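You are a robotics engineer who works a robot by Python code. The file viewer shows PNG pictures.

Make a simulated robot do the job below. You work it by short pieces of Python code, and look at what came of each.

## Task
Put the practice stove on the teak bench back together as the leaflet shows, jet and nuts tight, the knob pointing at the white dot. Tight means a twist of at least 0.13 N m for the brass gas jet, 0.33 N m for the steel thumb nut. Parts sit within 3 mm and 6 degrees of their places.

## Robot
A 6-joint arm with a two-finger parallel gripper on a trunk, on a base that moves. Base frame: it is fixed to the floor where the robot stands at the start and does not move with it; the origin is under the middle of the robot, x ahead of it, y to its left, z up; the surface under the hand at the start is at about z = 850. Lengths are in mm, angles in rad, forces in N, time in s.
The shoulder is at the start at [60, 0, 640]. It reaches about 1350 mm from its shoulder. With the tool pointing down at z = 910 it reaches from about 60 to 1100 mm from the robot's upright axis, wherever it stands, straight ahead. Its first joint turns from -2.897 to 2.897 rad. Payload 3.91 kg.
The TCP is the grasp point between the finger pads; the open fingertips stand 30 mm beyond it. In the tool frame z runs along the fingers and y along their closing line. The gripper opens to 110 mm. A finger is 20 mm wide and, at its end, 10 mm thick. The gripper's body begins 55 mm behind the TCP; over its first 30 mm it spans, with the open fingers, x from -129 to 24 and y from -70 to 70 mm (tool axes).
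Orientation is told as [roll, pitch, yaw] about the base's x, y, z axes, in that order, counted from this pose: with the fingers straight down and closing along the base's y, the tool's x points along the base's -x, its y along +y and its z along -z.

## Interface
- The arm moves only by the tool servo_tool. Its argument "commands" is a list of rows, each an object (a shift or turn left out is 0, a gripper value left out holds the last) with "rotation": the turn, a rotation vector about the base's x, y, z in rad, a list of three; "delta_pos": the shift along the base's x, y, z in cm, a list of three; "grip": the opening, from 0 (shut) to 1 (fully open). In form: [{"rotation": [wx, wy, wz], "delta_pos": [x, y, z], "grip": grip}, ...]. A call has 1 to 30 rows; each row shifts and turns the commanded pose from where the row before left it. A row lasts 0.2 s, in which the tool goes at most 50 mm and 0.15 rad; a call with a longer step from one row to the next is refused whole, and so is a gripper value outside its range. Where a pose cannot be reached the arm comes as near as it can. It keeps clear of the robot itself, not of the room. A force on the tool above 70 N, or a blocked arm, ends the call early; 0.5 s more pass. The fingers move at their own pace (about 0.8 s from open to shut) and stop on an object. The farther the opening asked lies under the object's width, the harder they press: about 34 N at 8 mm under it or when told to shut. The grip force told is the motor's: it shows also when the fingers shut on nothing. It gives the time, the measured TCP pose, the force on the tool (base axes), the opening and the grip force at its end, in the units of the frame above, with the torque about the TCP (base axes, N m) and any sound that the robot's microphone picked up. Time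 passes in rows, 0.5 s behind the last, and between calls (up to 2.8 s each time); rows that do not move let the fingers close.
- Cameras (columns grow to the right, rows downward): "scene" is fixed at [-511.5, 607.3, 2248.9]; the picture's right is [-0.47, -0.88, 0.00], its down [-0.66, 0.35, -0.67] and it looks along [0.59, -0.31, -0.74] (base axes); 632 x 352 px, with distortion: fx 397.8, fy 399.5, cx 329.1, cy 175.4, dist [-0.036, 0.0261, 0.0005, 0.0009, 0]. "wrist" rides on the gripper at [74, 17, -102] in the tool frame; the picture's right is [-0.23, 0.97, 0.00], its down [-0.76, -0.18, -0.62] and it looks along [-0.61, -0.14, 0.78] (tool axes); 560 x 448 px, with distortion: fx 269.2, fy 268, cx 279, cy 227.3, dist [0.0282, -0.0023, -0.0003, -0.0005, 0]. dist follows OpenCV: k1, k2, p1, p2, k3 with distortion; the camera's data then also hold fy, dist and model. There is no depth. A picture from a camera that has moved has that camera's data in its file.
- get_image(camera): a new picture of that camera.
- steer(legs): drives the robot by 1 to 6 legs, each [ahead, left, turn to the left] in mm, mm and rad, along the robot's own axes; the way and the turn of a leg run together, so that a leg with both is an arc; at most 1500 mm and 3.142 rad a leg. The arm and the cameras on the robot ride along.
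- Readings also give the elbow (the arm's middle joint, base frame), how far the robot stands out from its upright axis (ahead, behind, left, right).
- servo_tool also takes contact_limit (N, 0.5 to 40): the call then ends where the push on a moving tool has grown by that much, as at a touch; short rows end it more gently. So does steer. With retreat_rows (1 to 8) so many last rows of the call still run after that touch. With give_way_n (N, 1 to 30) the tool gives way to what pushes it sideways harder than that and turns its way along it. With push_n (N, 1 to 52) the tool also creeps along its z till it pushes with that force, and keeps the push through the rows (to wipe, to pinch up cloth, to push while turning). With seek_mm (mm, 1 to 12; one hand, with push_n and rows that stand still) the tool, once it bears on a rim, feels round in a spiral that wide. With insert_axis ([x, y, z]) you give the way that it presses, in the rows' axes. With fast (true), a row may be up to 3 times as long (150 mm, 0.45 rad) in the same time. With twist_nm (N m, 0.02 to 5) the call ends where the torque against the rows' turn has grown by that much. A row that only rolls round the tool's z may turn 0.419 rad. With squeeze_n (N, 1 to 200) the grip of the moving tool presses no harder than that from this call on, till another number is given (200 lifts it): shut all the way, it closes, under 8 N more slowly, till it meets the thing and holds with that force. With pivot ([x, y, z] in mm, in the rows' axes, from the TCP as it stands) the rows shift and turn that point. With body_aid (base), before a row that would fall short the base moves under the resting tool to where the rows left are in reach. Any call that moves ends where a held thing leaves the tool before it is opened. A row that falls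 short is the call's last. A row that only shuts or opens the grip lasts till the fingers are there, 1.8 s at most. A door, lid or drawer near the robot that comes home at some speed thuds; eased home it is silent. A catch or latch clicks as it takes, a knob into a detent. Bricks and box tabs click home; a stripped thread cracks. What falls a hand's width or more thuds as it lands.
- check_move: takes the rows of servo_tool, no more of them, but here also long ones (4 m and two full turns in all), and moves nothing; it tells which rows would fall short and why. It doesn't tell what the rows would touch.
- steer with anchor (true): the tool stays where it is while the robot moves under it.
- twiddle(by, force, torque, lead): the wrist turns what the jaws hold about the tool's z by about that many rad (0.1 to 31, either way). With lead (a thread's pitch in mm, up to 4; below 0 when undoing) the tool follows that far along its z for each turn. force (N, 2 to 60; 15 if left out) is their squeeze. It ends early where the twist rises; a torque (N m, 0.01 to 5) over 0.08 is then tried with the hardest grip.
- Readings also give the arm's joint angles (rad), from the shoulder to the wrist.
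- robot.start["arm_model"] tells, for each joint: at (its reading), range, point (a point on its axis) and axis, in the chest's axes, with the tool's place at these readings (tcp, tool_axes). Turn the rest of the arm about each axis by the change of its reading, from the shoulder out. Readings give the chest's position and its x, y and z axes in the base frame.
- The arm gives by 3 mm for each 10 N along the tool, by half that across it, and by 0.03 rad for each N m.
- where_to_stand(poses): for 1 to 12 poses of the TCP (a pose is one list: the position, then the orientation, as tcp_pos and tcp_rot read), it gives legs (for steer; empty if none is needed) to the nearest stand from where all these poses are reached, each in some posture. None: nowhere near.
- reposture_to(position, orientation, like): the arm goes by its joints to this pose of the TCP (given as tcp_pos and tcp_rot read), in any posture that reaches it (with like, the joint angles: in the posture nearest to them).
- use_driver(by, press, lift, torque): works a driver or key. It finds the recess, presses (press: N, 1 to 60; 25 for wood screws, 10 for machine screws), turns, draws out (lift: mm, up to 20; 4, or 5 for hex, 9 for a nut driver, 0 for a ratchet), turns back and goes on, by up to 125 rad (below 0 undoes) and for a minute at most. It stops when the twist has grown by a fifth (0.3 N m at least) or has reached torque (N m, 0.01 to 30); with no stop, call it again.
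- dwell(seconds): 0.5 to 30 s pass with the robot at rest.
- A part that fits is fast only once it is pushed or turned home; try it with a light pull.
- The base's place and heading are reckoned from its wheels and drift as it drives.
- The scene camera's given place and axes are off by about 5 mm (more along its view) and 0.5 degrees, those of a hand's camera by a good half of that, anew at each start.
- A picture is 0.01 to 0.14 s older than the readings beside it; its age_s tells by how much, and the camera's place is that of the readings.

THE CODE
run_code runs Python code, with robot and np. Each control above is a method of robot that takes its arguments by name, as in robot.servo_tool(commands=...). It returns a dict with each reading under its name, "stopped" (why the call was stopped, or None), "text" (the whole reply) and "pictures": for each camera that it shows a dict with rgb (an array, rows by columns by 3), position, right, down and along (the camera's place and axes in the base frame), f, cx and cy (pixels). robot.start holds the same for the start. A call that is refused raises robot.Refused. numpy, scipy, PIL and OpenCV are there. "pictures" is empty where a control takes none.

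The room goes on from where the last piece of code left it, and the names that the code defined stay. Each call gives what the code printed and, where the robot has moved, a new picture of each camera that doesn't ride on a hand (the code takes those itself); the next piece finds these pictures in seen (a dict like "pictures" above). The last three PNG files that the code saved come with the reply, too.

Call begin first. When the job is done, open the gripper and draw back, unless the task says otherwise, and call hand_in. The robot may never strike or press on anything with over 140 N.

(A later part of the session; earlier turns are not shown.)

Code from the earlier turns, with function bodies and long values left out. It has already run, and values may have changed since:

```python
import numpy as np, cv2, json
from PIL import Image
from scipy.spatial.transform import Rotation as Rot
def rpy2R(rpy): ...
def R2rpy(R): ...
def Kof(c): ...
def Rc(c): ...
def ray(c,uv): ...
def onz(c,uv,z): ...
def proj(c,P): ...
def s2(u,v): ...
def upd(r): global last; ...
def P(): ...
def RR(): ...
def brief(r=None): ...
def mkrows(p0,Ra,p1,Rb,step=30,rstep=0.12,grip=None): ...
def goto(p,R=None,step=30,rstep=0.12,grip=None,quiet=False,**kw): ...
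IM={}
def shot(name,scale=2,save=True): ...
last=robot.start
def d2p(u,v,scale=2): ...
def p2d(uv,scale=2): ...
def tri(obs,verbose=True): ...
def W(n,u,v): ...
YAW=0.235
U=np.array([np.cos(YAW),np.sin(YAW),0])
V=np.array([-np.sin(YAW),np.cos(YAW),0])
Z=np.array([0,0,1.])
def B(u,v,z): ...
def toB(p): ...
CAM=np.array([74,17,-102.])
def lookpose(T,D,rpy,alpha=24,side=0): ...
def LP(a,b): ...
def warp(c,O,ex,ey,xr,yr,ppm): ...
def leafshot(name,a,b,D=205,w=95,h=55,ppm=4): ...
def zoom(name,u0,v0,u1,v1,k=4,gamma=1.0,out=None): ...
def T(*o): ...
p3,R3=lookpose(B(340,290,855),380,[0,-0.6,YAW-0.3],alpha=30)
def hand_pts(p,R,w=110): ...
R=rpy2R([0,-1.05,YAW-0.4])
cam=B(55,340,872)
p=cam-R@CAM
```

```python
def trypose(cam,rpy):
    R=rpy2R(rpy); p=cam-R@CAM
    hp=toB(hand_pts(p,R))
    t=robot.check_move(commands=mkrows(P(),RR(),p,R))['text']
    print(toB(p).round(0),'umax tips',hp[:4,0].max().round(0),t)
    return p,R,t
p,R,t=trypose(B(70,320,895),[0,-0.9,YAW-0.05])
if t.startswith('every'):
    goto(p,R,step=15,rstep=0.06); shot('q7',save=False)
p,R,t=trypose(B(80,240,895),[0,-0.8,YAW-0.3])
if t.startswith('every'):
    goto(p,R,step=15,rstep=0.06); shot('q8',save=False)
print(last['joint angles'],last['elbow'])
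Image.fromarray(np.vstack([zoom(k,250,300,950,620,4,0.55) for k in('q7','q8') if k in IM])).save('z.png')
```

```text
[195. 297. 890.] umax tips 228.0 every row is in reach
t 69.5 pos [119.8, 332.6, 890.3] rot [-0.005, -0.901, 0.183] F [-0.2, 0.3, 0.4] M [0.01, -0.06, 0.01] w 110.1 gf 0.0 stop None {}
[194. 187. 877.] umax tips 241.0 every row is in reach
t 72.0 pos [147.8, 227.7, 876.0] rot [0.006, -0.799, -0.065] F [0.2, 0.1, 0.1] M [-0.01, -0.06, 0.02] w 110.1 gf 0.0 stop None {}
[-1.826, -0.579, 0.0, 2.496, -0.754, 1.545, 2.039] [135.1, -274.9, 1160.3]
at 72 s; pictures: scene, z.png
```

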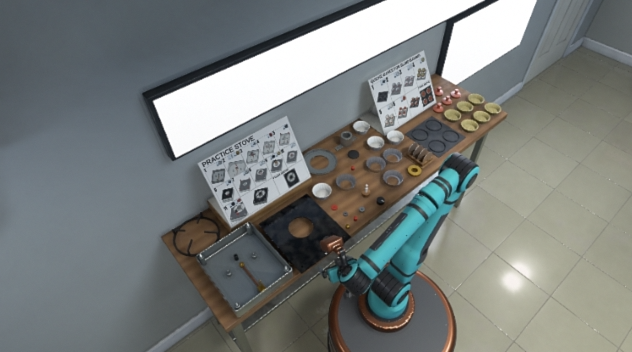

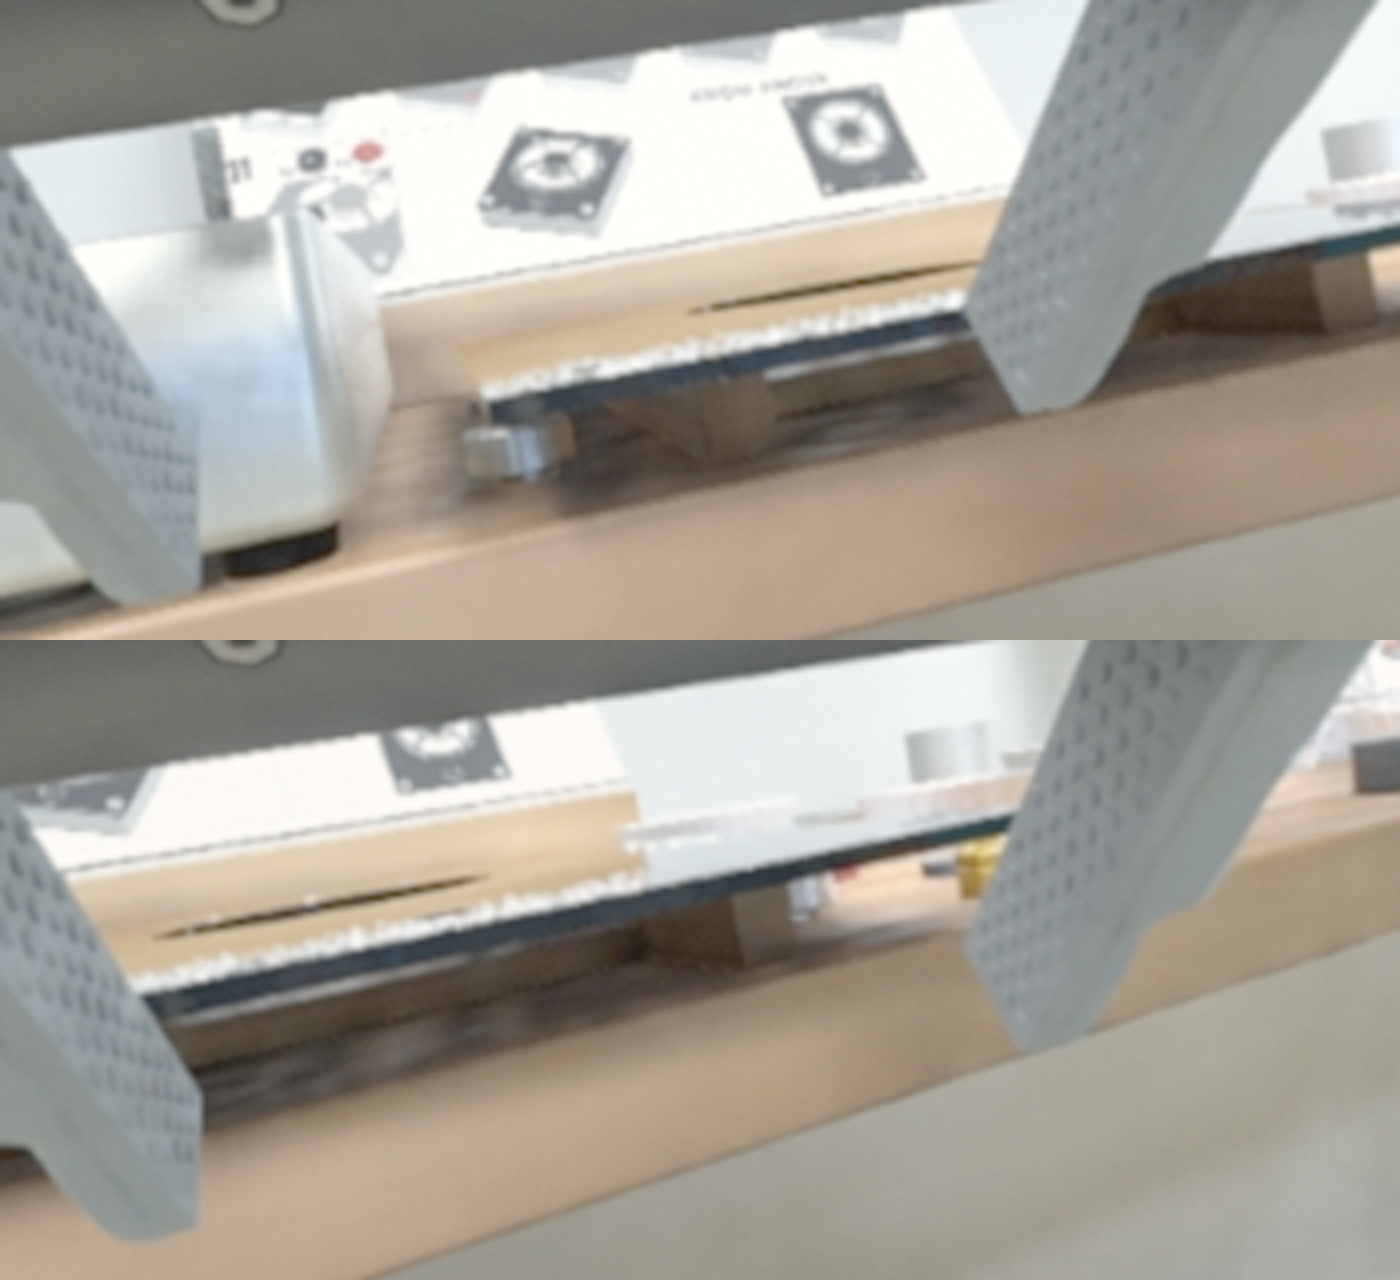

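```python
goto(P()+B(-20,60,30),step=15)
goto(B(200,330,1060),[0,-0.4,YAW-0.1],step=20,rstep=0.06)
a=zoom('o3',600,480,840,896,5,0.5);b=zoom('q4',440,400,680,816,5,0.45);c=zoom('p2',400,480,640,896,5,0.45)
Image.fromarray(np.hstack([a,b,c])).save('z.png')
```

```text
t 73.5 pos [112.7, 282.2, 905.0] rot [0.006, -0.799, -0.065] F [-0.3, -0.5, 0.8] M [-0.01, 0.0, -0.02] w 110.1 gf 0.1 stop None {}
t 76.5 pos [119.1, 366.6, 1060.0] rot [-0.001, -0.398, 0.133] F [-1.1, 0.2, -0.5] M [0.0, 0.02, -0.01] w 110.1 gf 0.1 stop None {}
at 77 s; pictures: scene, z.png
```

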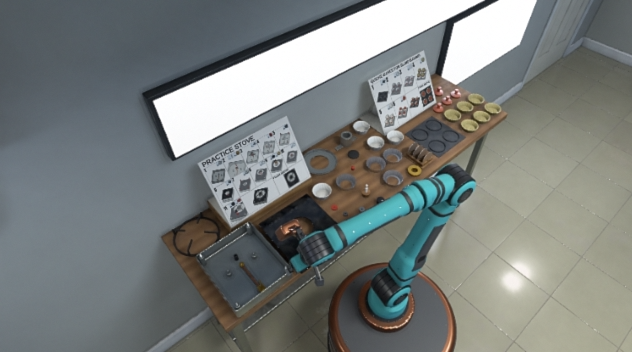

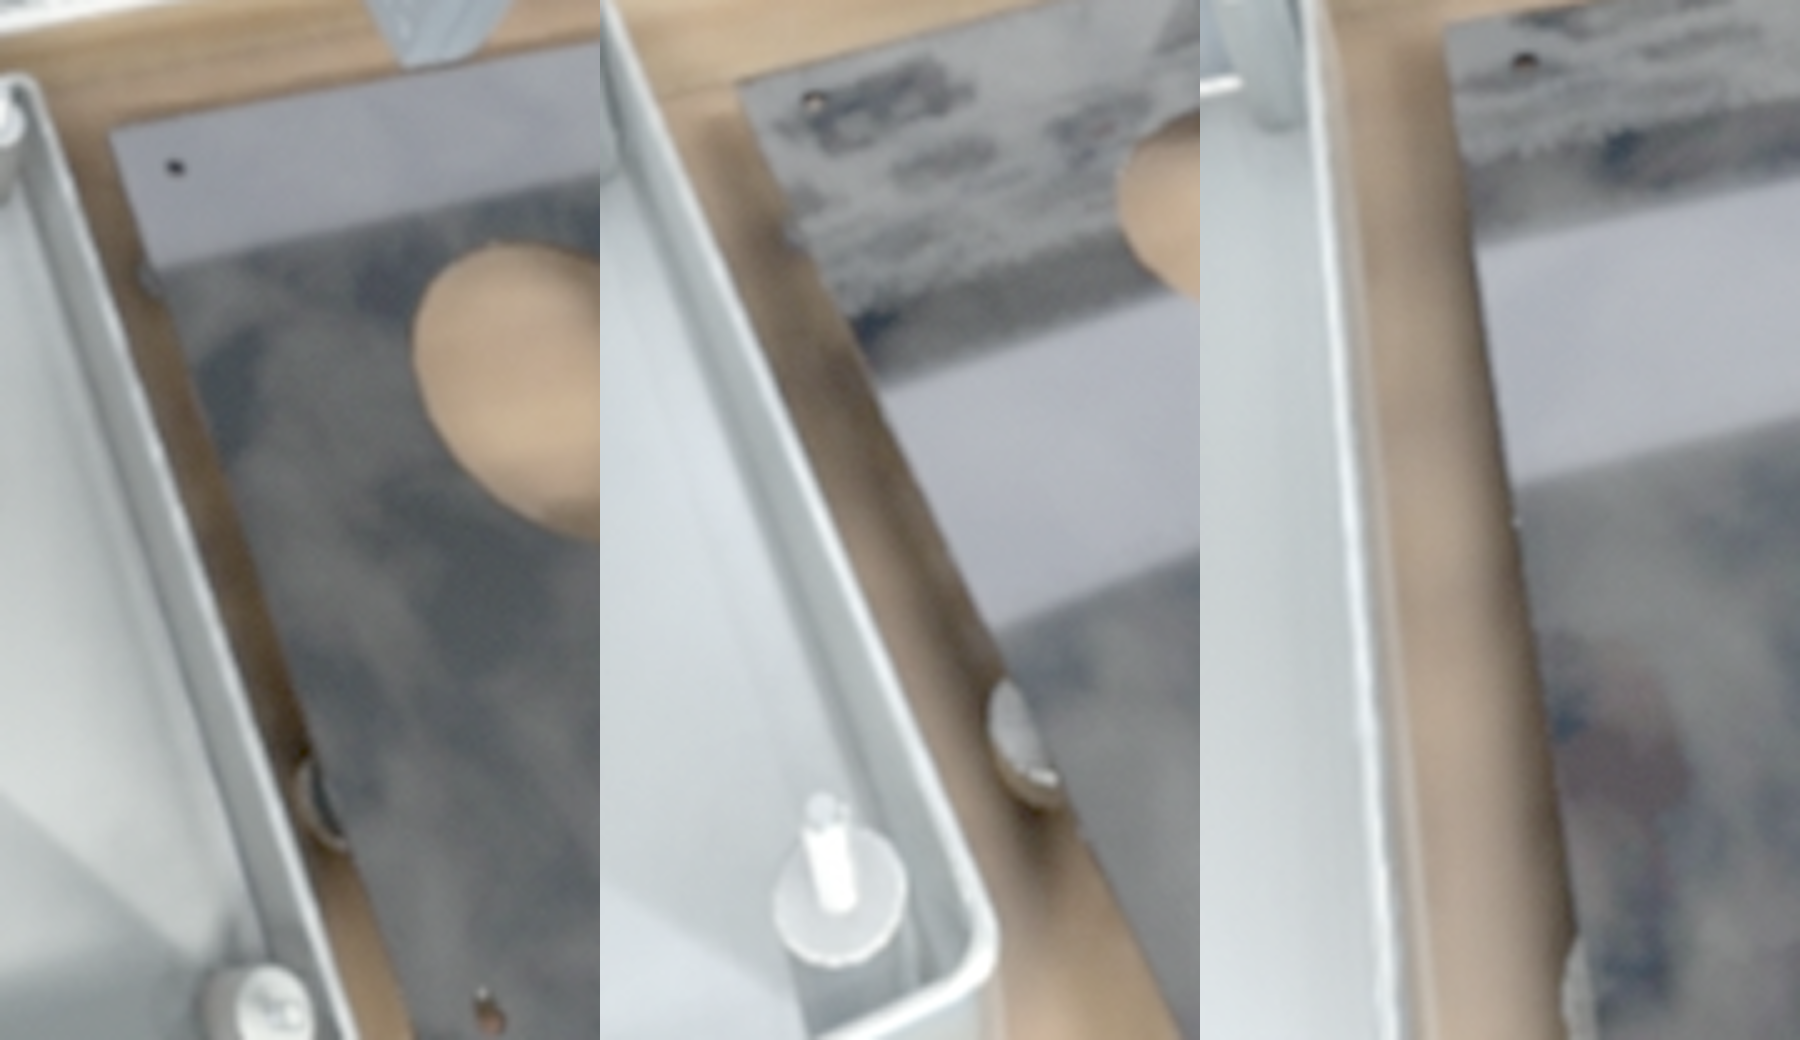

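```python
def ortho(c,ur,vr,z,ppm):
    # image: right=-v, up=+u
    return warp(c,Z*z,-V,U,(-vr[1],-vr[0]),ur,ppm)
goto(B(400,450,1150),[0,0,YAW],quiet=True)
goto(B(560,600,1150),[0,0,YAW+0.0],quiet=True); shot('g1')
goto(B(480,200,1130),[0,0.1,YAW+0.0],quiet=True); shot('g2',save=False)
goto(B(600,-150,1120),[0,0.1,YAW+0.0],quiet=True); shot('g3')
goto(B(380,-200,1120),[0,0.1,YAW+0.0]); shot('g4')
```

```text
t 90.9 pos [416.2, -106.6, 1120.3] rot [0.002, 0.1, 0.238] F [-1.4, -0.1, -0.1] M [0.03, -0.01, 0.0] w 110.1 gf 0.0 stop None {}
at 91 s; pictures: scene, g1.png, g3.png, g4.png
```

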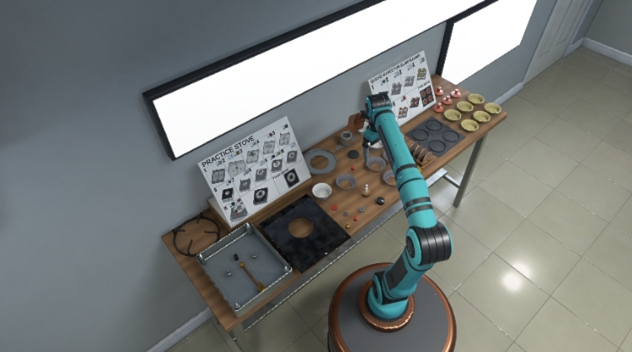

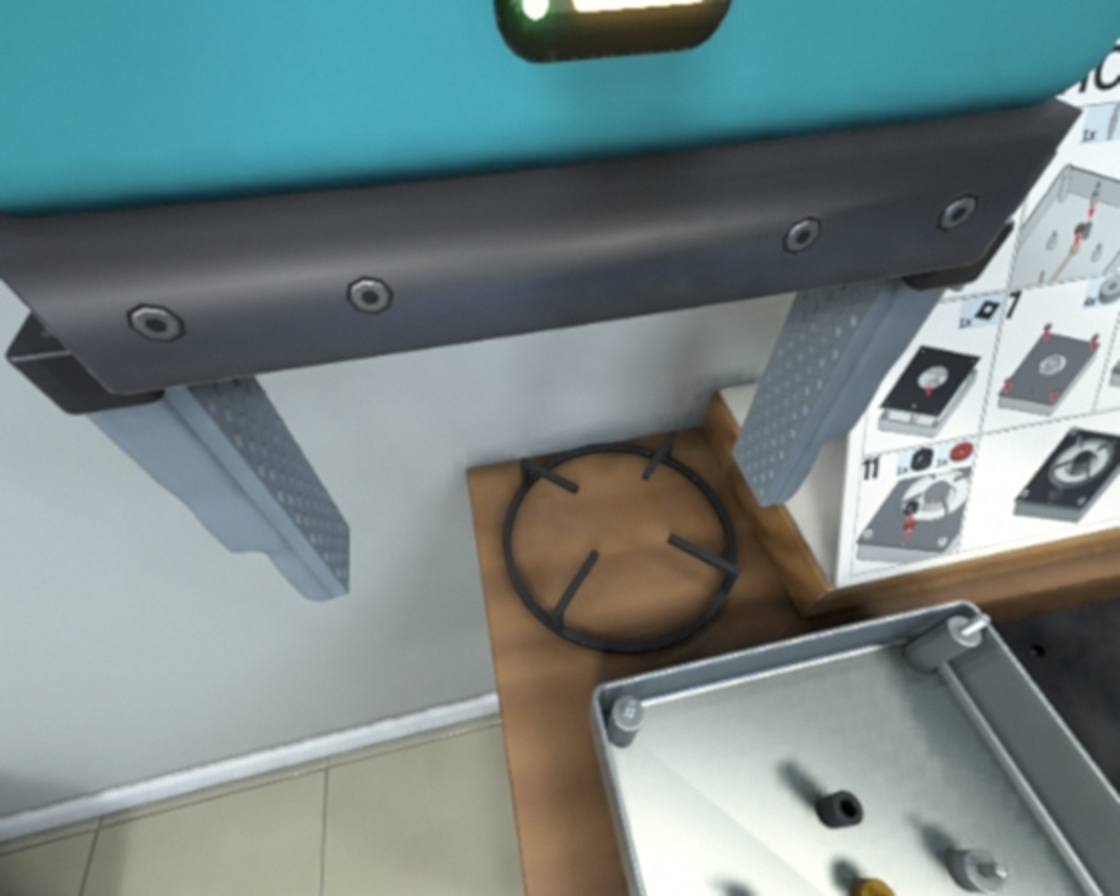

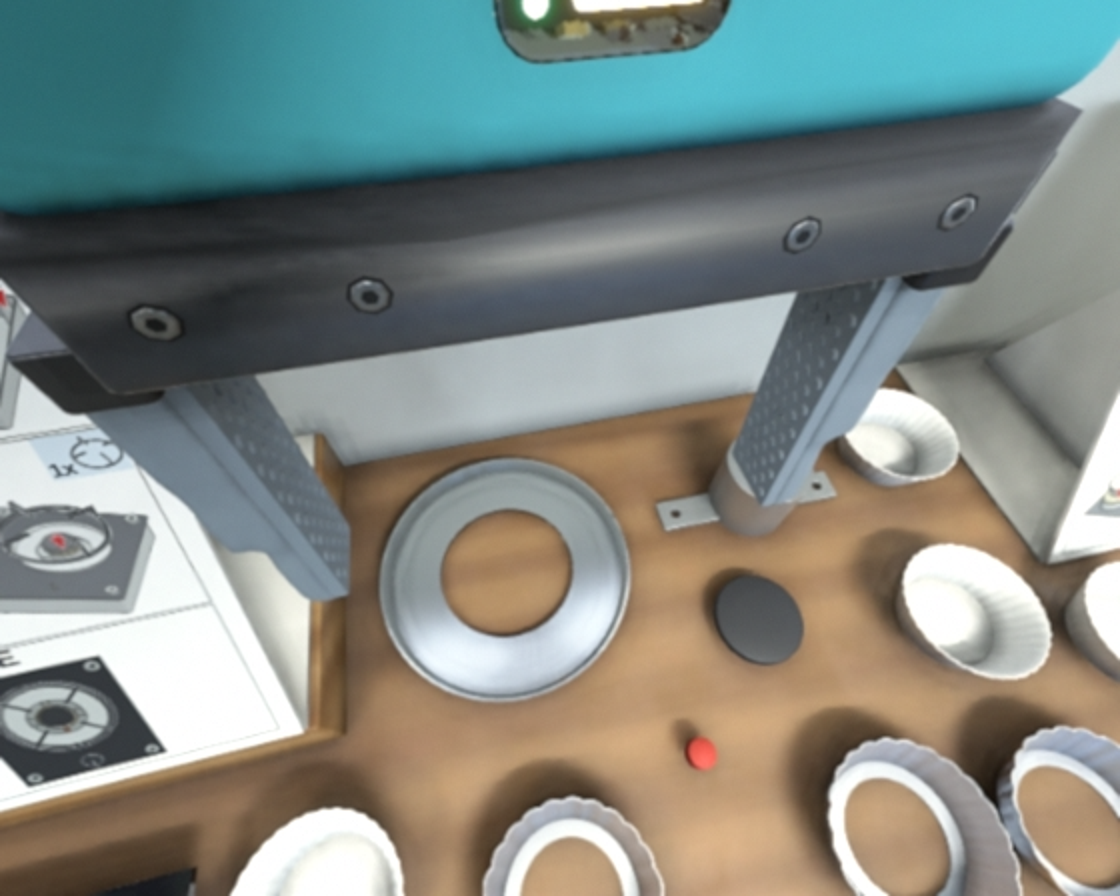

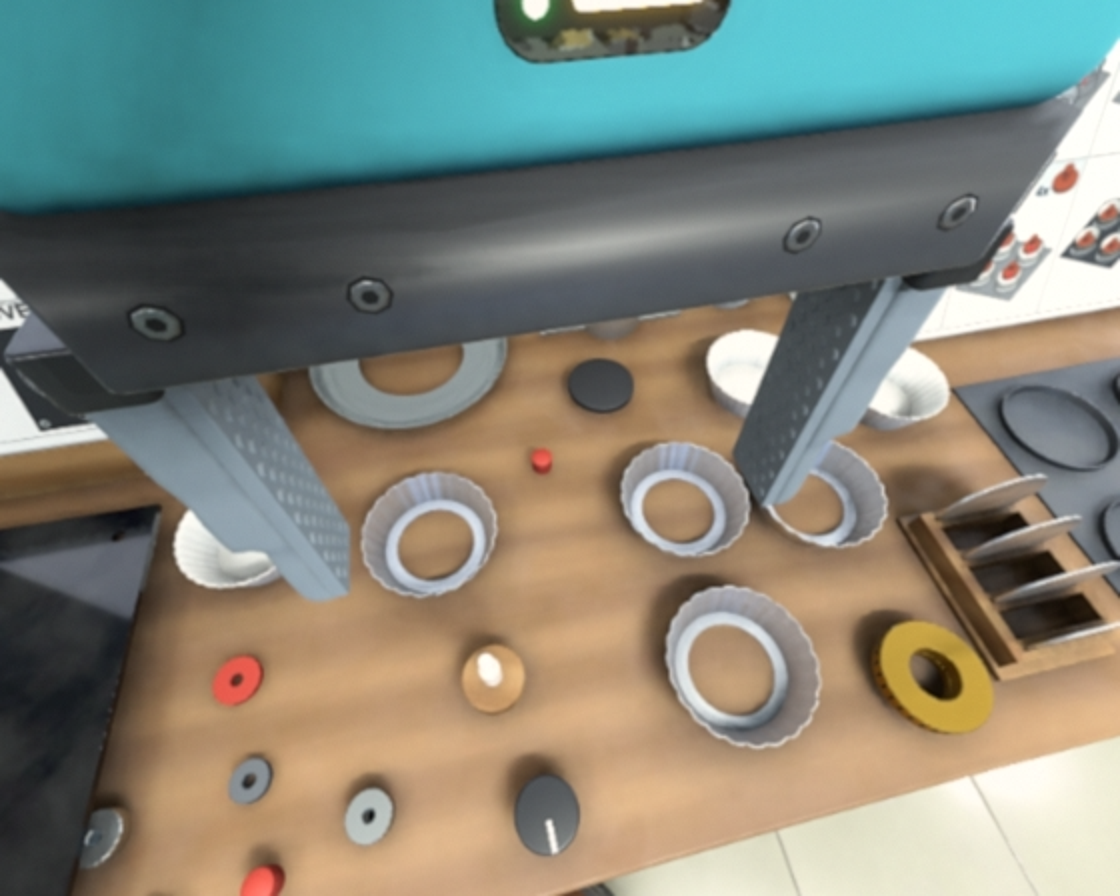

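```python
def Y(a,pitch=0): return rpy2R([0,pitch,YAW+a])
def turnto(p,a,**kw):
    # go to yaw a (bench-relative) by way of unwrapped steps
    global curyaw
    p0=P(); n=int(max(1,np.ceil(abs(a-curyaw)/2.0)))
    a0=curyaw
    for i in range(1,n+1):
        r=goto(p0+(np.asarray(p)-p0)*i/n,Y(a0+(a-a0)*i/n),rstep=0.14,quiet=True,**kw)
        if r['stopped']: break
    curyaw=a; return r
curyaw=0
turnto(B(385,-20,1000),0)
cal=[]
for i,(a,z) in enumerate([(0,925),(0.8,925),(1.6,925),(2.4,925),(2.9,925),(2.0,1000),(0.4,1000),(-0.8,925),(-1.6,925),(-2.4,925),(-1.8,1000)]):
    turnto(B(378,-25,z),a); upd(robot.dwell(seconds=0.5)); shot(f'c{i}',save=False); cal.append(f'c{i}'); print(i,toB(P()).round(1),last['tcp_rot'],last['stopped'])
turnto(B(385,-20,1000),0)
Image.fromarray(np.vstack([np.hstack([ortho(IM[cal[min(j*4+i,10)]],(290,450),(-110,50),856,2.5) for i in range(4)]) for j in range(3)])).save('z.png')
```

```text
0 [378.9 -25.2 925. ] [0.001, 0.0, 0.228] None
1 [375.5 -24.6 924.3] [-0.002, 0.0, 1.041] None
2 [379.4 -25.1 926. ] [0.002, -0.003, 1.833] None
3 [378.6 -24.4 925.1] [0.001, -0.003, 2.634] None
4 [377.7 -25.8 924.1] [0.0, 0.006, 3.136] None
5 [ 377.6  -25.8 1000.8] [0.0, -0.001, 2.234] None
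6 [379.1 -23.8 998.4] [-0.003, 0.001, 0.638] None
7 [375.7 -26.1 925.5] [0.001, 0.002, -0.564] None
8 [377.8 -23.9 924.7] [0.003, 0.0, -1.363] None
9 [378.7 -25.  925.4] [0.001, 0.001, -2.164] None
10 [378.5 -24.  999. ] [-0.001, -0.002, -1.57] None
at 121 s; pictures: scene, z.png
```

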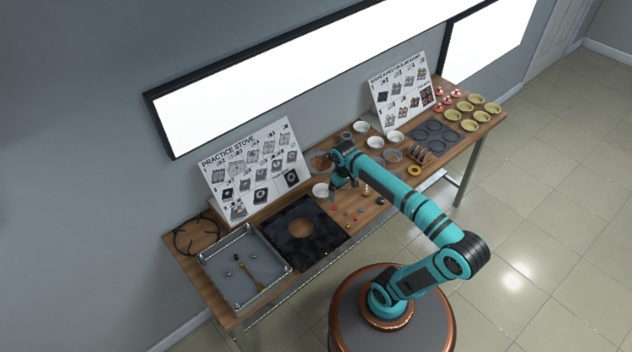

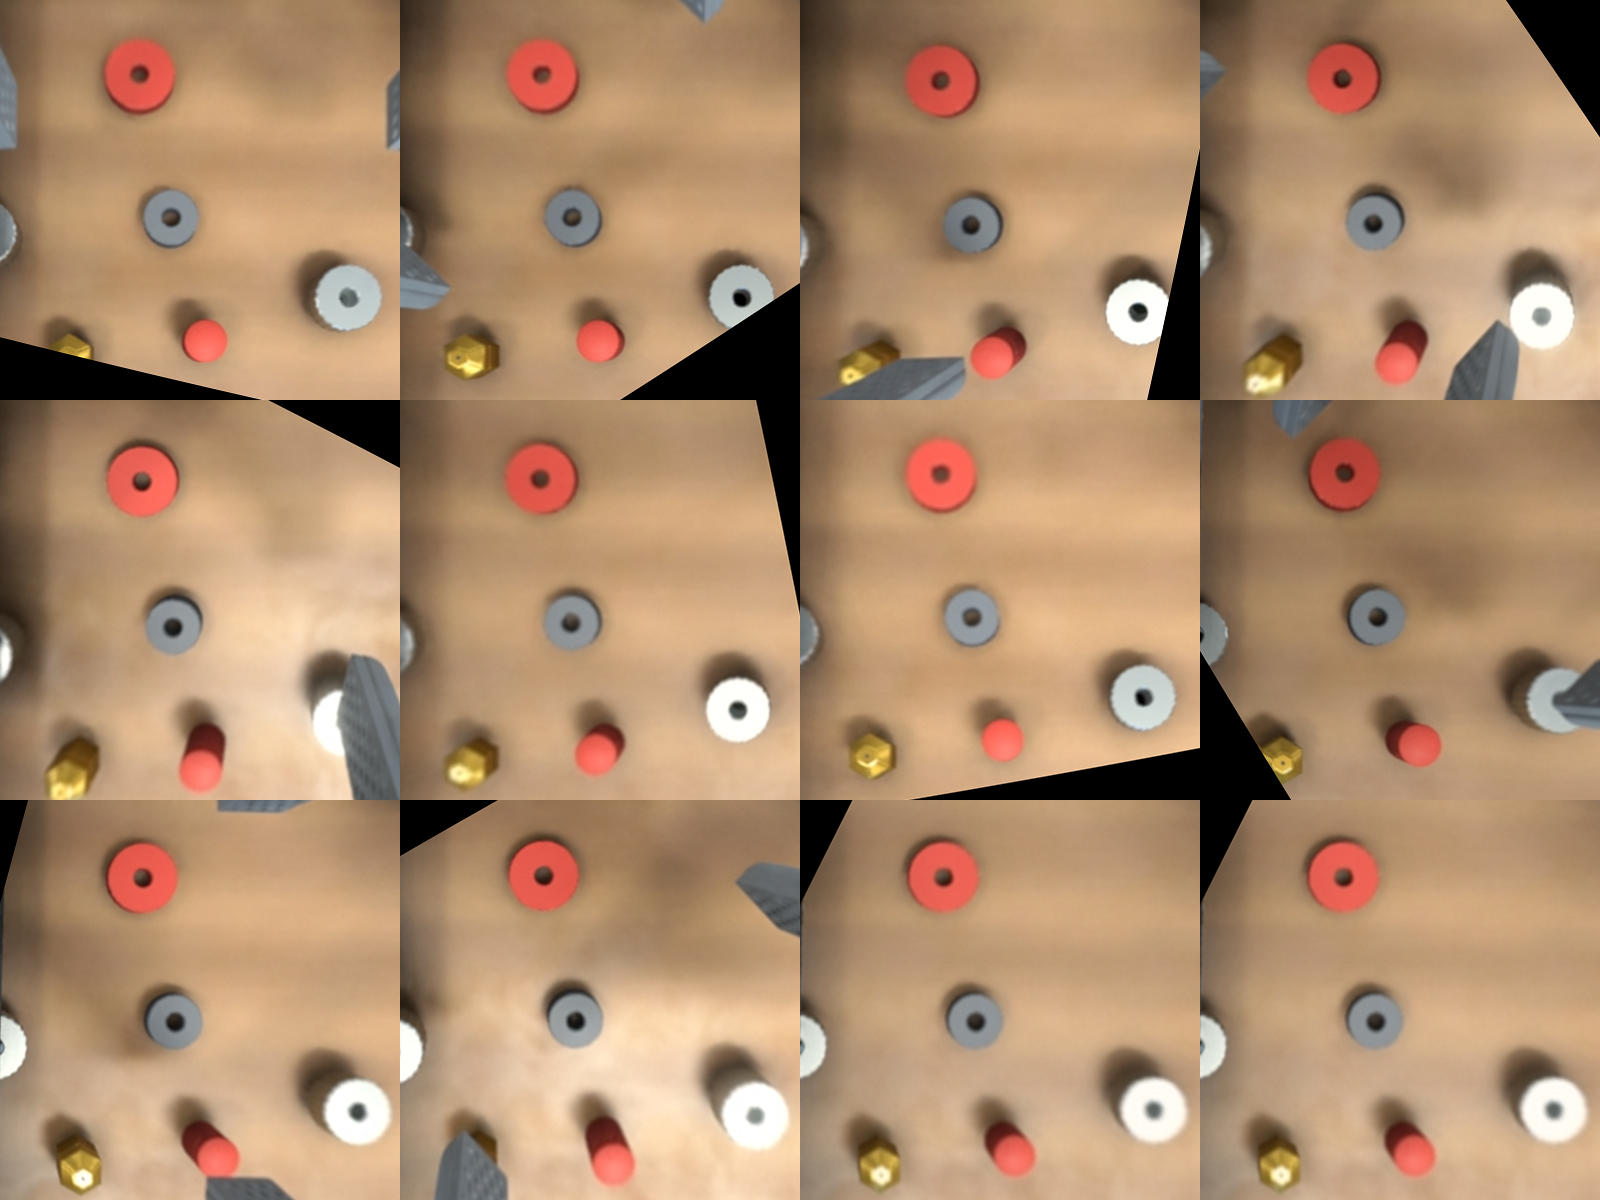

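```python
from scipy.optimize import least_squares, minimize
from scipy.ndimage import map_coordinates, gaussian_filter
def sample(c,Pw,sig=0.0):
    key='_f%g'%sig
    if key not in c: c[key]=gaussian_filter(c['rgb'].astype(float),(sig,sig,0)) if sig>0 else c['rgb'].astype(float)
    sh=Pw.shape[:-1]
    q=(Pw.reshape(-1,3)-c['position'])@Rc(c).T
    x=q[:,0]/q[:,2];y=q[:,1]/q[:,2];k=c['dist'];r2=x*x+y*y;g=1+k[0]*r2+k[1]*r2*r2
    mu=c['f']*(x*g+2*k[2]*x*y+k[3]*(r2+2*x*x))+c['cx'];mv=c['fy']*(y*g+k[2]*(r2+2*y*y)+2*k[3]*x*y)+c['cy']
    out=np.stack([map_coordinates(c[key][...,i],[mv,mu],order=1,mode='nearest') for i in range(3)],-1)
    return out.reshape(sh+(3,))
def circfit(c,X0,radii,search=2.5,d=0.5,arc=None,fitr=False):
    th=np.linspace(0,2*np.pi,72,endpoint=False) if arc is None else np.linspace(arc[0],arc[1],60)
    e=np.stack([np.cos(th),np.sin(th),0*th],-1)
    def score(x):
        X=X0+np.array([x[0],x[1],0]);sc=0
        for r in radii:
            r=r+(x[2] if len(x)>2 else 0)
            g=np.linalg.norm(sample(c,X+e*(r+d))-sample(c,X+e*(r-d)),axis=-1)
            sc+=np.sqrt(g).mean()
        return -sc
    gs=np.arange(-search,search+.01,0.5)
    best=min(((score((a,b)),a,b) for a in gs for b in gs))
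    x0=list(best[1:])+([0] if fitr else [])
    o=minimize(score,x0,method='Nelder-Mead',options=dict(xatol=.02,fatol=.001,initial_simplex=np.vstack([x0,x0+0.3*np.eye(len(x0))])))
    X=X0+np.array([o.x[0],o.x[1],0])
    return (X,-o.fun,radii[0]+o.x[2]) if fitr else (X,-o.fun)
feat={'rw':(B(419,-6.5,854.5),[3.7]),'gw':(B(361.5,-19,856),[3.7]),'nut':(B(329,-86,862),[3.6])}
obs=[]
for k,(X0,rad) in feat.items():
    for nme in cal+['p3','g4']:
        c=IM[nme]; uv=proj(c,X0)
        if not(12<uv[0]<548 and 12<uv[1]<260): continue
        if k=='nut' and nme in('c4','c7'): continue
        X,sc,r=circfit(c,X0,rad,3,fitr=True); obs.append((k,nme,proj(c,X))); print(k,nme,toB(X).round(2),round(sc,1),round(r,2))
```

```text
rw c0 [421.55  -5.73 854.5 ] 8.1 3.64
rw c1 [421.25  -6.07 854.5 ] 7.6 3.62
rw c2 [418.35  -5.24 854.5 ] 7.9 3.7
rw c3 [418.59  -6.02 854.5 ] 8.9 3.69
rw c4 [417.32  -6.12 854.5 ] 9.8 3.8
rw c5 [418.75  -5.41 854.5 ] 7.8 3.66
rw c6 [421.31  -5.88 854.5 ] 7.5 3.72
rw c7 [421.7   -8.19 854.5 ] 7.8 3.75
rw c8 [419.16  -7.46 854.5 ] 9.8 3.79
rw c9 [419.57  -7.46 854.5 ] 10.0 3.78
rw c10 [419.22  -7.65 854.5 ] 8.7 3.65
rw p3 [422.1   -5.87 854.5 ] 6.9 3.35
rw g4 [420.38  -6.77 854.5 ] 7.1 3.47
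gw c0 [363.15 -18.26 856.  ] 9.7 3.76
gw c1 [363.26 -18.68 856.  ] 9.0 3.74
gw c2 [360.09 -18.22 856.  ] 9.1 3.64
gw c3 [360.66 -19.17 856.  ] 9.5 3.6
gw c4 [359.14 -19.04 856.  ] 10.1 3.63
gw c5 [360.96 -18.21 856.  ] 8.5 3.59
gw c6 [363.32 -18.63 856.  ] 8.9 3.72
gw c7 [363.31 -20.94 856.  ] 9.3 3.7
gw c8 [361.31 -19.97 856.  ] 10.1 3.68
gw c9 [361.65 -20.11 856.  ] 10.7 3.59
gw c10 [361.47 -20.15 856.  ] 9.3 3.55
gw p3 [363.85 -18.37 856.  ] 8.2 3.53
gw g4 [362.86 -19.75 856.  ] 7.9 3.52
nut c0 [330.05 -86.45 862.  ] 10.6 3.57
nut c1 [330.39 -85.97 862.  ] 13.9 3.45
nut c2 [326.48 -85.65 862.  ] 16.0 3.64
nut c3 [327.06 -86.56 862.  ] 10.6 3.54
nut c5 [327.64 -85.4  862.  ] 13.5 3.46
nut c6 [330.44 -86.14 862.  ] 12.6 3.33
nut c8 [327.82 -87.91 862.  ] 11.5 3.28
nut c9 [328.08 -88.33 862.  ] 9.5 3.2
nut c10 [328.17 -88.   862.  ] 9.7 3.21
nut p3 [331.09 -86.23 862.  ] 8.6 3.2
nut g4 [330.   -86.13 862.  ] 10.0 3.17
at 121 s; pictures: none, as the robot has not moved
```

```python
def corr(c,x):
    c0=c.get('_raw') or {k:np.array(c[k]) for k in('position','right','down','along')}
    A=np.array([c0['right'],c0['down'],c0['along']])
    o=dict(c); o['_raw']=c0
    o['position']=c0['position']+A.T@x[:3]
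    A2=Rot.from_rotvec(x[3:6]).as_matrix()@A
    o['right'],o['down'],o['along']=A2
    return o
keys=list(feat)
extra=[('rw','q1',d2p(648,600)),('rw','q2',d2p(613,602)),('gw','q1',d2p(538,665)),('gw','q2',d2p(502,656)),('nut','q1',d2p(502,874)),('nut','q2',d2p(445,816))]
def res(x,ob):
    out=[]
    for k,nme,uv in ob:
        c=corr(IM[nme],x);X=x[6+3*keys.index(k):9+3*keys.index(k)]
        out+=list((proj(c,X)-uv)*np.linalg.norm(X-c['position'])/269)
    return np.r_[out,x[:3]/3*0.5,x[3:6]/0.005*0.5]
x0=np.r_[np.zeros(6),np.concatenate([feat[k][0] for k in keys])]
o=least_squares(res,x0,args=(obs+extra,));print(o.x[:6].round(4),toB(o.x[6:].reshape(-1,3)).round(2),np.std(o.fun))
CX=o.x[:6]
for nme in cal+['p3','g4','q1','q2']:
    c=corr(IM[nme],CX)
    print(nme,[ (toB(onz(c,uv,o.x[8+3*keys.index(k)])-o.x[6+3*keys.index(k):9+3*keys.index(k)])[:2]).round(2).tolist() for k,n_,uv in obs+extra if n_==nme], ((IM[nme]['position']-IM[nme]['tcp'])@IM[nme]['R']).round(2))
```

```text
[-0.0964 -1.5179  0.3024 -0.0026  0.0039 -0.0044] [[419.87  -6.77 852.38]
 [361.79 -19.23 853.79]
 [328.36 -86.52 861.1 ]] 0.6435983567338086
c0 [[0.67, 0.56], [0.15, 0.77], [-0.26, 0.29]] [  74.03   16.87 -102.98]
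c1 [[1.01, -0.62], [0.89, -0.41], [0.78, -0.41]] [  73.64   15.31 -101.53]
c2 [[-0.9, 0.14], [-1.39, -0.02], [-1.89, -0.37]] [  74.17   19.37 -102.38]
c3 [[0.14, 0.02], [-0.05, -0.37], [-0.11, -0.58]] [  73.9    19.13 -101.4 ]
c4 [[-0.98, 0.54], [-1.43, 0.36]] [  72.52   17.7  -102.97]
c5 [[0.01, -0.14], [0.06, -0.15], [-0.04, -0.12]] [  72.85   17.4  -101.07]
c6 [[0.32, -0.2], [0.27, -0.16], [0.19, -0.17]] [  75.16   17.5  -102.18]
c7 [[1.01, -0.92], [0.42, -0.98]] [  72.29   16.98 -103.14]
c8 [[-0.71, 0.36], [-0.84, 0.56], [-0.85, 0.97]] [  73.83   16.58 -101.05]
c9 [[0.65, 0.21], [0.47, 0.31], [0.78, 0.13]] [  74.19   17.33 -101.31]
c10 [[-0.34, 0.44], [-0.28, 0.7], [-0.15, 0.91]] [  72.68   17.16 -102.16]
p3 [[0.63, 0.41], [0.42, 0.63], [0.25, 0.8]] [  72.68   18.32 -102.61]
g4 [[-0.32, -0.25], [0.09, -0.35], [0.15, 0.27]] [  71.83   17.16 -100.5 ]
q1 [[0.24, -0.97], [0.64, -0.81], [0.86, -0.15]] [  75.3    16.53 -101.68]
q2 [[-0.71, -0.7], [-0.24, 0.06], [0.16, 0.21]] [  74.26   17.53 -100.51]
at 121 s; pictures: none, as the robot has not moved
```

```python
goto(B(378,-25,925),Y(0))
ref=None;cum=np.zeros(3);log=[]
for i,d in enumerate([(0,0,0),(5,0,0),(-5,0,0),(0,5,0),(0,-5,0),(0,0,30),(0,0,-30),(0.5,0,0),(0.5,0,0),(-1,0,0),(40,40,0),(-40,-40,0)]):
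    d=np.array(d,float);cum+=d
    rows=[{'delta_pos':(d/20).tolist()}]*2+[{}]
    rows[-1]={'delta_pos':[0,0,0]}
    upd(robot.servo_tool(commands=rows)); c=corr(shot('t',save=False),CX)
    if ref is None: ref=dict(c); p0=P()
    cc=dict(c)
    for k in('right','down','along'): cc[k]=ref[k]
    cc['position']=ref['position']+cum
    Xs=[circfit(cc,o.x[6+3*j:9+3*j],[3.7],3)[0]-o.x[6+3*j:9+3*j] for j in range(2)]
    Xr=[circfit(c,o.x[6+3*j:9+3*j],[3.7],3)[0]-o.x[6+3*j:9+3*j] for j in range(2)]
    print(d,'read-cmd',(P()-p0-cum).round(1),last['tcp_rot'],'cam-cmd',(c['position']-ref['position']-cum).round(1),'img by cmd',np.mean(Xs,0)[:2].round(2),'img by read',np.mean(Xr,0)[:2].round(2))
```

```text
t 121.6 pos [372.8, 62.8, 924.5] rot [-0.002, 0.0, 0.238] F [0.0, -0.1, -0.1] M [0.0, -0.02, 0.0] w 110.1 gf 0.1 stop None {}
[0. 0. 0.] read-cmd [0. 0. 0.] [-0.002, 0.0, 0.238] cam-cmd [0. 0. 0.] img by cmd [1.08 0.01] img by read [1.08 0.01]
[5. 0. 0.] read-cmd [-1.2  0.5  0.3] [-0.002, 0.0, 0.238] cam-cmd [ 0.1 -0.2 -1.4] img by cmd [1.65 0.54] img by read [ 1.   -0.05]
[-5.  0.  0.] read-cmd [-0.6  1.3 -0.3] [-0.001, 0.0, 0.236] cam-cmd [-0.4  2.1 -1.5] img by cmd [ 1.97 -0.47] img by read [0.41 1.11]
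[0. 5. 0.] read-cmd [-1.6 -0.5  1.1] [-0.001, 0.0, 0.236] cam-cmd [-0.2  1.3 -1.1] img by cmd [1.6 0.3] img by read [0.41 1.  ]
[ 0. -5.  0.] read-cmd [-1.7  1.5  1.3] [-0.001, 0.0, 0.237] cam-cmd [-1.2  0.8 -0.8] img by cmd [ 2.43 -0.26] img by read [0.77 0.15]
[ 0.  0. 30.] read-cmd [ 0.8  1.  -0.4] [-0.001, 0.0, 0.237] cam-cmd [-1.3  0.3 -1.7] img by cmd [1.18 0.33] img by read [-0.76  0.14]
[  0.   0. -30.] read-cmd [0.8 0.  1.1] [-0.001, 0.0, 0.237] cam-cmd [ 0.8  0.1 -1.4] img by cmd [1.18 0.35] img by read [1.18 0.1 ]
[0.5 0.  0. ] read-cmd [0.3 0.1 1.1] [-0.001, 0.0, 0.237] cam-cmd [ 0.3  0.2 -1.4] img by cmd [1.69 0.22] img by read [1.15 0.08]
[0.5 0.  0. ] read-cmd [-0.2  0.1  1.1] [-0.001, 0.0, 0.237] cam-cmd [-0.2  0.2 -1.3] img by cmd [2.19 0.22] img by read [1.2  0.07]
[-1.  0.  0.] read-cmd [0.8 0.1 1.1] [-0.001, 0.0, 0.237] cam-cmd [ 0.8  0.2 -1.3] img by cmd [1.18 0.22] img by read [1.18 0.08]
[40. 40.  0.] read-cmd [-1.   0.9 -0.4] [0.002, -0.003, 0.227] cam-cmd [-1.5  1.7 -0.8] img by cmd [ 0.95 -1.27] img by read [-0.92  0.46]
[-40. -40.   0.] read-cmd [-1.1  0.9  0.3] [0.003, -0.004, 0.227] cam-cmd [-2.5  0.2 -1.3] img by cmd [ 2.16 -0.91] img by read [-0.5  -1.05]
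at 131 s; pictures: scene
```

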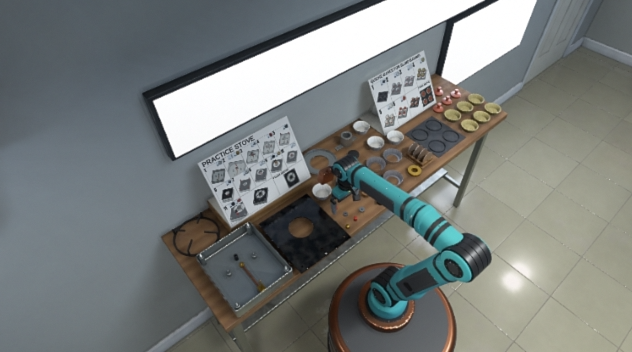

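```python
def roll(a,step=0.3,**kw):
    # pure roll about the tool's z; a>0 = counter-clockwise seen from above
    global curyaw
    n=int(np.ceil(abs(a)/step)); ax=-RR()[:,2] if abs(RR()[2,2])<0.995 else Z
    r=upd(robot.servo_tool(commands=[{'rotation':(ax*a/n).tolist()}]*n,**kw))
    y=last['tcp_rot'][2]-YAW; curyaw=y+2*np.pi*np.round((curyaw+a-y)/(2*np.pi))
    return r
sets=[]
for z in (915,1040):
    turnto(B(378,-25,z),-2.5); names=[]
    for i in range(9):
        if i: roll(0.65)
        upd(robot.dwell(seconds=0.5)); nme=f'r{z}_{i}'; shot(nme,save=False); IM[nme]['q']=np.array(last['joint angles']); names.append(nme)
        print(nme,toB(P()).round(1),last['tcp_rot'],last['joint angles'],last['chest position'])
    sets.append(names)
turnto(B(378,-25,1000),0);
```

```text
r915_0 [378.5 -25.8 916.1] [-0.003, 0.0, -2.261] [-0.199, -0.466, 0.0, 2.246, 0.002, 1.363, 2.457] [60.8, -0.5, 639.8]
r915_1 [378.6 -24.2 916.6] [-0.007, -0.002, -1.615] [-0.201, -0.464, 0.0, 2.244, 0.0, 1.367, 1.813] [60.8, -0.5, 639.8]
r915_2 [379.4 -24.5 916. ] [-0.003, 0.002, -0.958] [-0.202, -0.466, 0.0, 2.246, -0.002, 1.361, 1.162] [60.8, -0.5, 639.8]
r915_3 [379.4 -24.5 915.6] [-0.006, 0.002, -0.316] [-0.204, -0.464, 0.0, 2.246, -0.003, 1.363, 0.518] [60.8, -0.5, 639.8]
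r915_4 [378.5 -25.1 916.4] [-0.002, -0.002, 0.341] [-0.201, -0.466, 0.0, 2.246, -0.002, 1.361, -0.14] [60.8, -0.5, 639.8]
r915_5 [378.4 -24.7 915.9] [-0.001, 0.001, 0.985] [-0.202, -0.466, 0.0, 2.248, -0.003, 1.361, -0.782] [60.8, -0.5, 639.8]
r915_6 [377.8 -25.3 916. ] [-0.002, 0.003, 1.635] [-0.204, -0.468, 0.0, 2.246, -0.003, 1.361, -1.431] [60.8, -0.5, 639.8]
r915_7 [378.4 -24.8 916.1] [-0.001, 0.002, 2.291] [-0.202, -0.468, 0.0, 2.248, 0.0, 1.358, -2.089] [60.8, -0.5, 639.8]
r915_8 [378.2 -24.4 915.6] [-0.002, 0.0, 2.939] [-0.201, -0.468, 0.0, 2.248, 0.003, 1.36, -2.74] [60.8, -0.5, 639.8]
r1040_0 [ 378.6  -25.9 1040.5] [-0.001, -0.001, -2.261] [-0.195, -0.469, 0.0, 2.021, 0.0, 1.592, 2.456] [60.8, -0.5, 639.8]
r1040_1 [ 378.7  -25.9 1040.5] [0.001, -0.002, -1.612] [-0.199, -0.469, 0.0, 2.021, -0.003, 1.59, 1.81] [60.8, -0.5, 639.8]
r1040_2 [ 379.   -25.7 1040.3] [-0.006, -0.004, -0.966] [-0.201, -0.468, 0.0, 2.019, -0.005, 1.592, 1.164] [60.8, -0.5, 639.8]
r1040_3 [ 378.6  -26.1 1040.4] [-0.003, -0.002, -0.317] [-0.199, -0.469, 0.0, 2.023, -0.002, 1.59, 0.517] [60.8, -0.5, 639.8]
r1040_4 [ 378.3  -26.3 1041.2] [0.004, -0.004, 0.336] [-0.195, -0.471, 0.0, 2.021, 0.003, 1.588, -0.141] [60.8, -0.5, 639.8]
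r1040_5 [ 378.4  -26.5 1041.1] [0.001, -0.001, 0.986] [-0.195, -0.469, 0.0, 2.021, 0.002, 1.59, -0.791] [60.8, -0.5, 639.8]
r1040_6 [ 378.5  -26.2 1040.9] [0.002, -0.003, 1.635] [-0.197, -0.469, 0.0, 2.021, 0.002, 1.59, -1.438] [60.8, -0.5, 639.8]
r1040_7 [ 378.6  -27.9 1039.5] [0.0, -0.003, 2.286] [-0.195, -0.469, 0.0, 2.023, 0.002, 1.59, -2.091] [60.8, -0.5, 639.8]
r1040_8 [ 378.7  -26.  1041.6] [-0.003, -0.006, 2.936] [-0.195, -0.469, 0.0, 2.019, 0.003, 1.593, -2.74] [60.8, -0.5, 639.8]
at 176 s; pictures: scene
```

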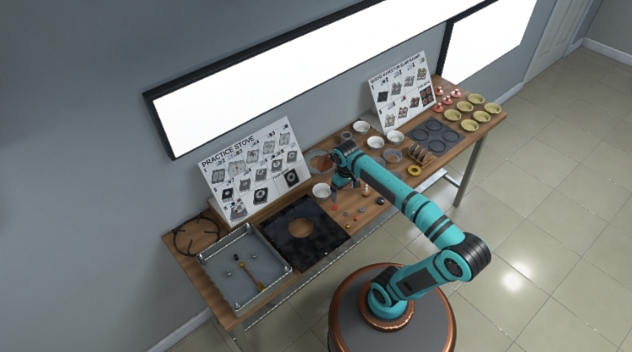

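```python
allw=[k for k in IM if k!='t']
CP0=np.mean([(IM[k]['position']-IM[k]['tcp'])@IM[k]['R'] for k in allw],0)
CR0=Rot.from_matrix([Rc(IM[k])@IM[k]['R'] for k in allw]).mean().as_matrix()
print(CP0,CR0.round(4), np.std([Rot.from_matrix(Rc(IM[k])@IM[k]['R']@CR0.T).as_rotvec() for k in allw],0))
def camat(c,p,R,cp,cr):
    o={k:v for k,v in c.items()}
    o['position']=p+R@cp; o['right'],o['down'],o['along']=cr@R.T
    return o
F0={k:o.x[6+3*i:9+3*i].copy() for i,k in enumerate(keys)}
def finger_mask_ok(c,X):
    return True
obs2=list(obs)+extra
for nme in sets[0]+sets[1]:
    c=corr(IM[nme],CX)
    for k in keys:
        uv=proj(c,F0[k])
        if not(12<uv[0]<548 and 12<uv[1]<260): continue
        X,sc,r=circfit(c,F0[k],[3.6],3,fitr=True)
        ok=3.1<r<4.0 and sc>6.3 and np.linalg.norm(X-F0[k])<3.3
        if ok: obs2.append((k,nme,proj(c,X)))
        else: print('skip',k,nme,round(sc,1),round(r,2))
views=sorted({n_ for _,n_,_ in obs2})
setmean=[]
for S in sets:
    setmean.append((np.mean([IM[k]['tcp'] for k in S],0),np.mean([IM[k]['R'][:,2] for k in S],0)))
def unpack(x):
    cp=CP0+x[:3];cr=Rot.from_rotvec(x[3:6]).as_matrix()@CR0
    return cp,cr,x[6:15].reshape(3,3),x[15:15+6*len(views)].reshape(-1,6),x[15+6*len(views):].reshape(-1,6)
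def res2(x):
    cp,cr,Fx,dv,ds=unpack(x);out=[];cams={}
    for i,nme in enumerate(views):
        c=IM[nme];p=c['tcp']+dv[i,:3];R=Rot.from_rotvec(dv[i,3:]).as_matrix()@c['R']
        cams[nme]=camat(c,p,R,cp,cr)
        out+=list(dv[i,:3]/0.7)+list(dv[i,3:]/0.0025)
        for j,S in enumerate(sets):
            if nme in S: out+=list((p-setmean[j][0]-ds[j,:3])/0.2)+list((R[:2,2]-setmean[j][1][:2]-ds[j,3:5])/0.001)
    for k,nme,uv in obs2: out+=list((proj(cams[nme],Fx[keys.index(k)])-uv)/(0.5 if nme[0]=='q' else 0.15))
    return np.r_[out,x[:3]/3,x[3:6]/0.006,ds[:,5]]
x0=np.r_[np.zeros(6),np.concatenate([F0[k] for k in keys]),np.zeros(6*len(views)+12)]
o2=least_squares(res2,x0,loss='soft_l1',x_scale='jac')
cp,cr,Fx,dv,ds=unpack(o2.x)
cov=np.linalg.inv(o2.jac.T@o2.jac)
print(cp,o2.x[:6].round(4),np.sqrt(np.diag(cov))[:9].round(4));print(toB(Fx).round(2),np.std(o2.fun),dv.std(0))
```

```text
[  73.44994821   17.01987032 -101.96884683] [[-2.268e-01  9.739e-01 -1.000e-04]
 [-7.615e-01 -1.774e-01 -6.235e-01]
 [-6.072e-01 -1.414e-01  7.819e-01]] [0.00161686 0.00144064 0.00122385]
skip nut r915_8 3.1 3.28
[  74.97920665   15.99178562 -100.29652022] [ 1.5293 -1.0281  1.6723  0.0041 -0.003  -0.0042] [3.0100e-01 3.9810e-01 1.3070e+00 9.0000e-04 2.8000e-03 3.4000e-03
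 2.2810e-01 2.3800e-01 1.2324e+00]
[[419.79  -6.37 855.49]
 [362.4  -18.8  856.38]
 [329.45 -85.57 863.16]] 0.6347668761615912 [0.48819715 0.54199502 0.40438875 0.0015621  0.0018206  0.00105511]
at 176 s; pictures: none, as the robot has not moved
```

```python
def fixcam(c):
    # fuse the two noisy pose readings, apply calibrated mount
    raw=c.setdefault('_given',{k:np.array(c[k]) for k in('position','right','down','along')})
    A=np.array([raw['right'],raw['down'],raw['along']])
    R2=Rot.from_matrix(A.T@CR0).as_matrix()
    R=Rot.from_matrix([R2,c['R']]).mean().as_matrix()
    p=0.5*(c['tcp']+raw['position']-R2@CP0)
    c['p']=p;c['Rm']=R
    c['position']=p+R@cp; c['right'],c['down'],c['along']=cr@R.T
    return c
def shot(name,scale=2,save=True):
    c=robot.get_image(camera='wrist')['pictures']['wrist']; c['tcp']=P(); c['R']=RR(); c['w']=last['width']; IM[name]=fixcam(c)
    if save: Image.fromarray(c['rgb']).rotate(180).resize((int(560*scale),int(448*scale)),Image.BICUBIC).save(name+'.png')
    return c
for k in IM: fixcam(IM[k])
def tcam(c):
    o=dict(c); o['position']=cp.copy(); o['right'],o['down'],o['along']=cr; return o
def grip(w,**kw): 
    return upd(robot.servo_tool(commands=[{'grip':float(np.clip(w/110,0,1))}],**kw))
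def overlay(c,polys,box=None,k=4,tool=False,gamma=1):
    im=np.ascontiguousarray(np.rot90(c['rgb'],2)); im=(255*(im/255.)**gamma).astype(np.uint8); im=cv2.resize(im,None,fx=k,fy=k,interpolation=cv2.INTER_CUBIC)
    cc=tcam(c) if tool else c
    for pl in polys:
        uv=p2d(proj(cc,pl).reshape(-1,2),k)
        if len(uv)==1: cv2.drawMarker(im,tuple(np.round(uv[0]).astype(int).tolist()),(0,255,0),cv2.MARKER_CROSS,12,1)
        else: cv2.polylines(im,[np.round(uv*16).astype(np.int32)],True,(0,255,0),1,cv2.LINE_AA,4)
    if box is not None: im=im[box[1]*k//2:box[3]*k//2,box[0]*k//2:box[2]*k//2]
    return im
def fingerpolys(w):
    return [np.array([[x,s*(w/2+y),z] for x,y,z in[(-10,0,0),(-10,0,30),(10,0,30),(10,0,0)]]) for s in(-1,1)]+[np.array([[x,s*(w/2+y),30] for x,y in[(-10,0),(10,0),(10,10),(-10,10)]]) for s in(-1,1)]
ims=[]
for w in (110,40,0):
    grip(w); c=shot(f'f{w}',save=False); print(last['width'])
    ims.append(overlay(c,fingerpolys(last['width']),(180,280,940,640),4,True))
Image.fromarray(np.vstack(ims[:2])).save('z.png');Image.fromarray(ims[2]).save('z2.png')
goto(B(440,-85,895),Y(0))
r=goto(B(440,-85,872),step=2,contact_limit=2); print(r['text'])
```

```text
110.1
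39.3
0.0
t 179.9 pos [447.7, 20.4, 894.0] rot [-0.001, -0.005, 0.233] F [-0.3, -0.1, 0.1] M [-0.02, 0.0, 0.02] w 0.0 gf 26.8 stop None {}
t 182.3 pos [448.0, 19.7, 879.9] rot [-0.003, -0.005, 0.233] F [0.5, -0.1, -0.1] M [-0.01, 0.0, -0.02] w 0.0 gf 27.1 stop stopped in row 10: the force on the tool changed by as much as was asked; the commanded pose now lies on the row's line, as far along as the tool got {}
clock: 182.3
tcp_pos: [448.0, 19.7, 879.9]
tcp_rot: [-0.003, -0.005, 0.233]
force: [0.5, -0.1, -0.1]
moment: [-0.01, 0.0, -0.02]
width: 0.0
gripper_force: 27.1
joint angles: [-0.052, -0.328, 0.0, 2.222, 0.0, 1.243, -0.182]
elbow: [-86.7, -5.5, 1214.8]
joints allow a turn about the tool's z of: [3.142, -2.793]
robot x, y, heading: [2.3, 0.3, 0.002]
stands out: [579.0, 305.0, 305.0, 305.0]
chest position: [61.0, 0.2, 638.3]
chest axes: [[1.0, 0.0, -0.0014], [0.0, 1.0, 0.0], [0.0014, 0.0, 1.0]]
stopped in row 10: the force on the tool changed by as much as was asked; the commanded pose now lies on the row's line, as far along as the tool got
at 182 s; pictures: scene, z.png, z2.png
```

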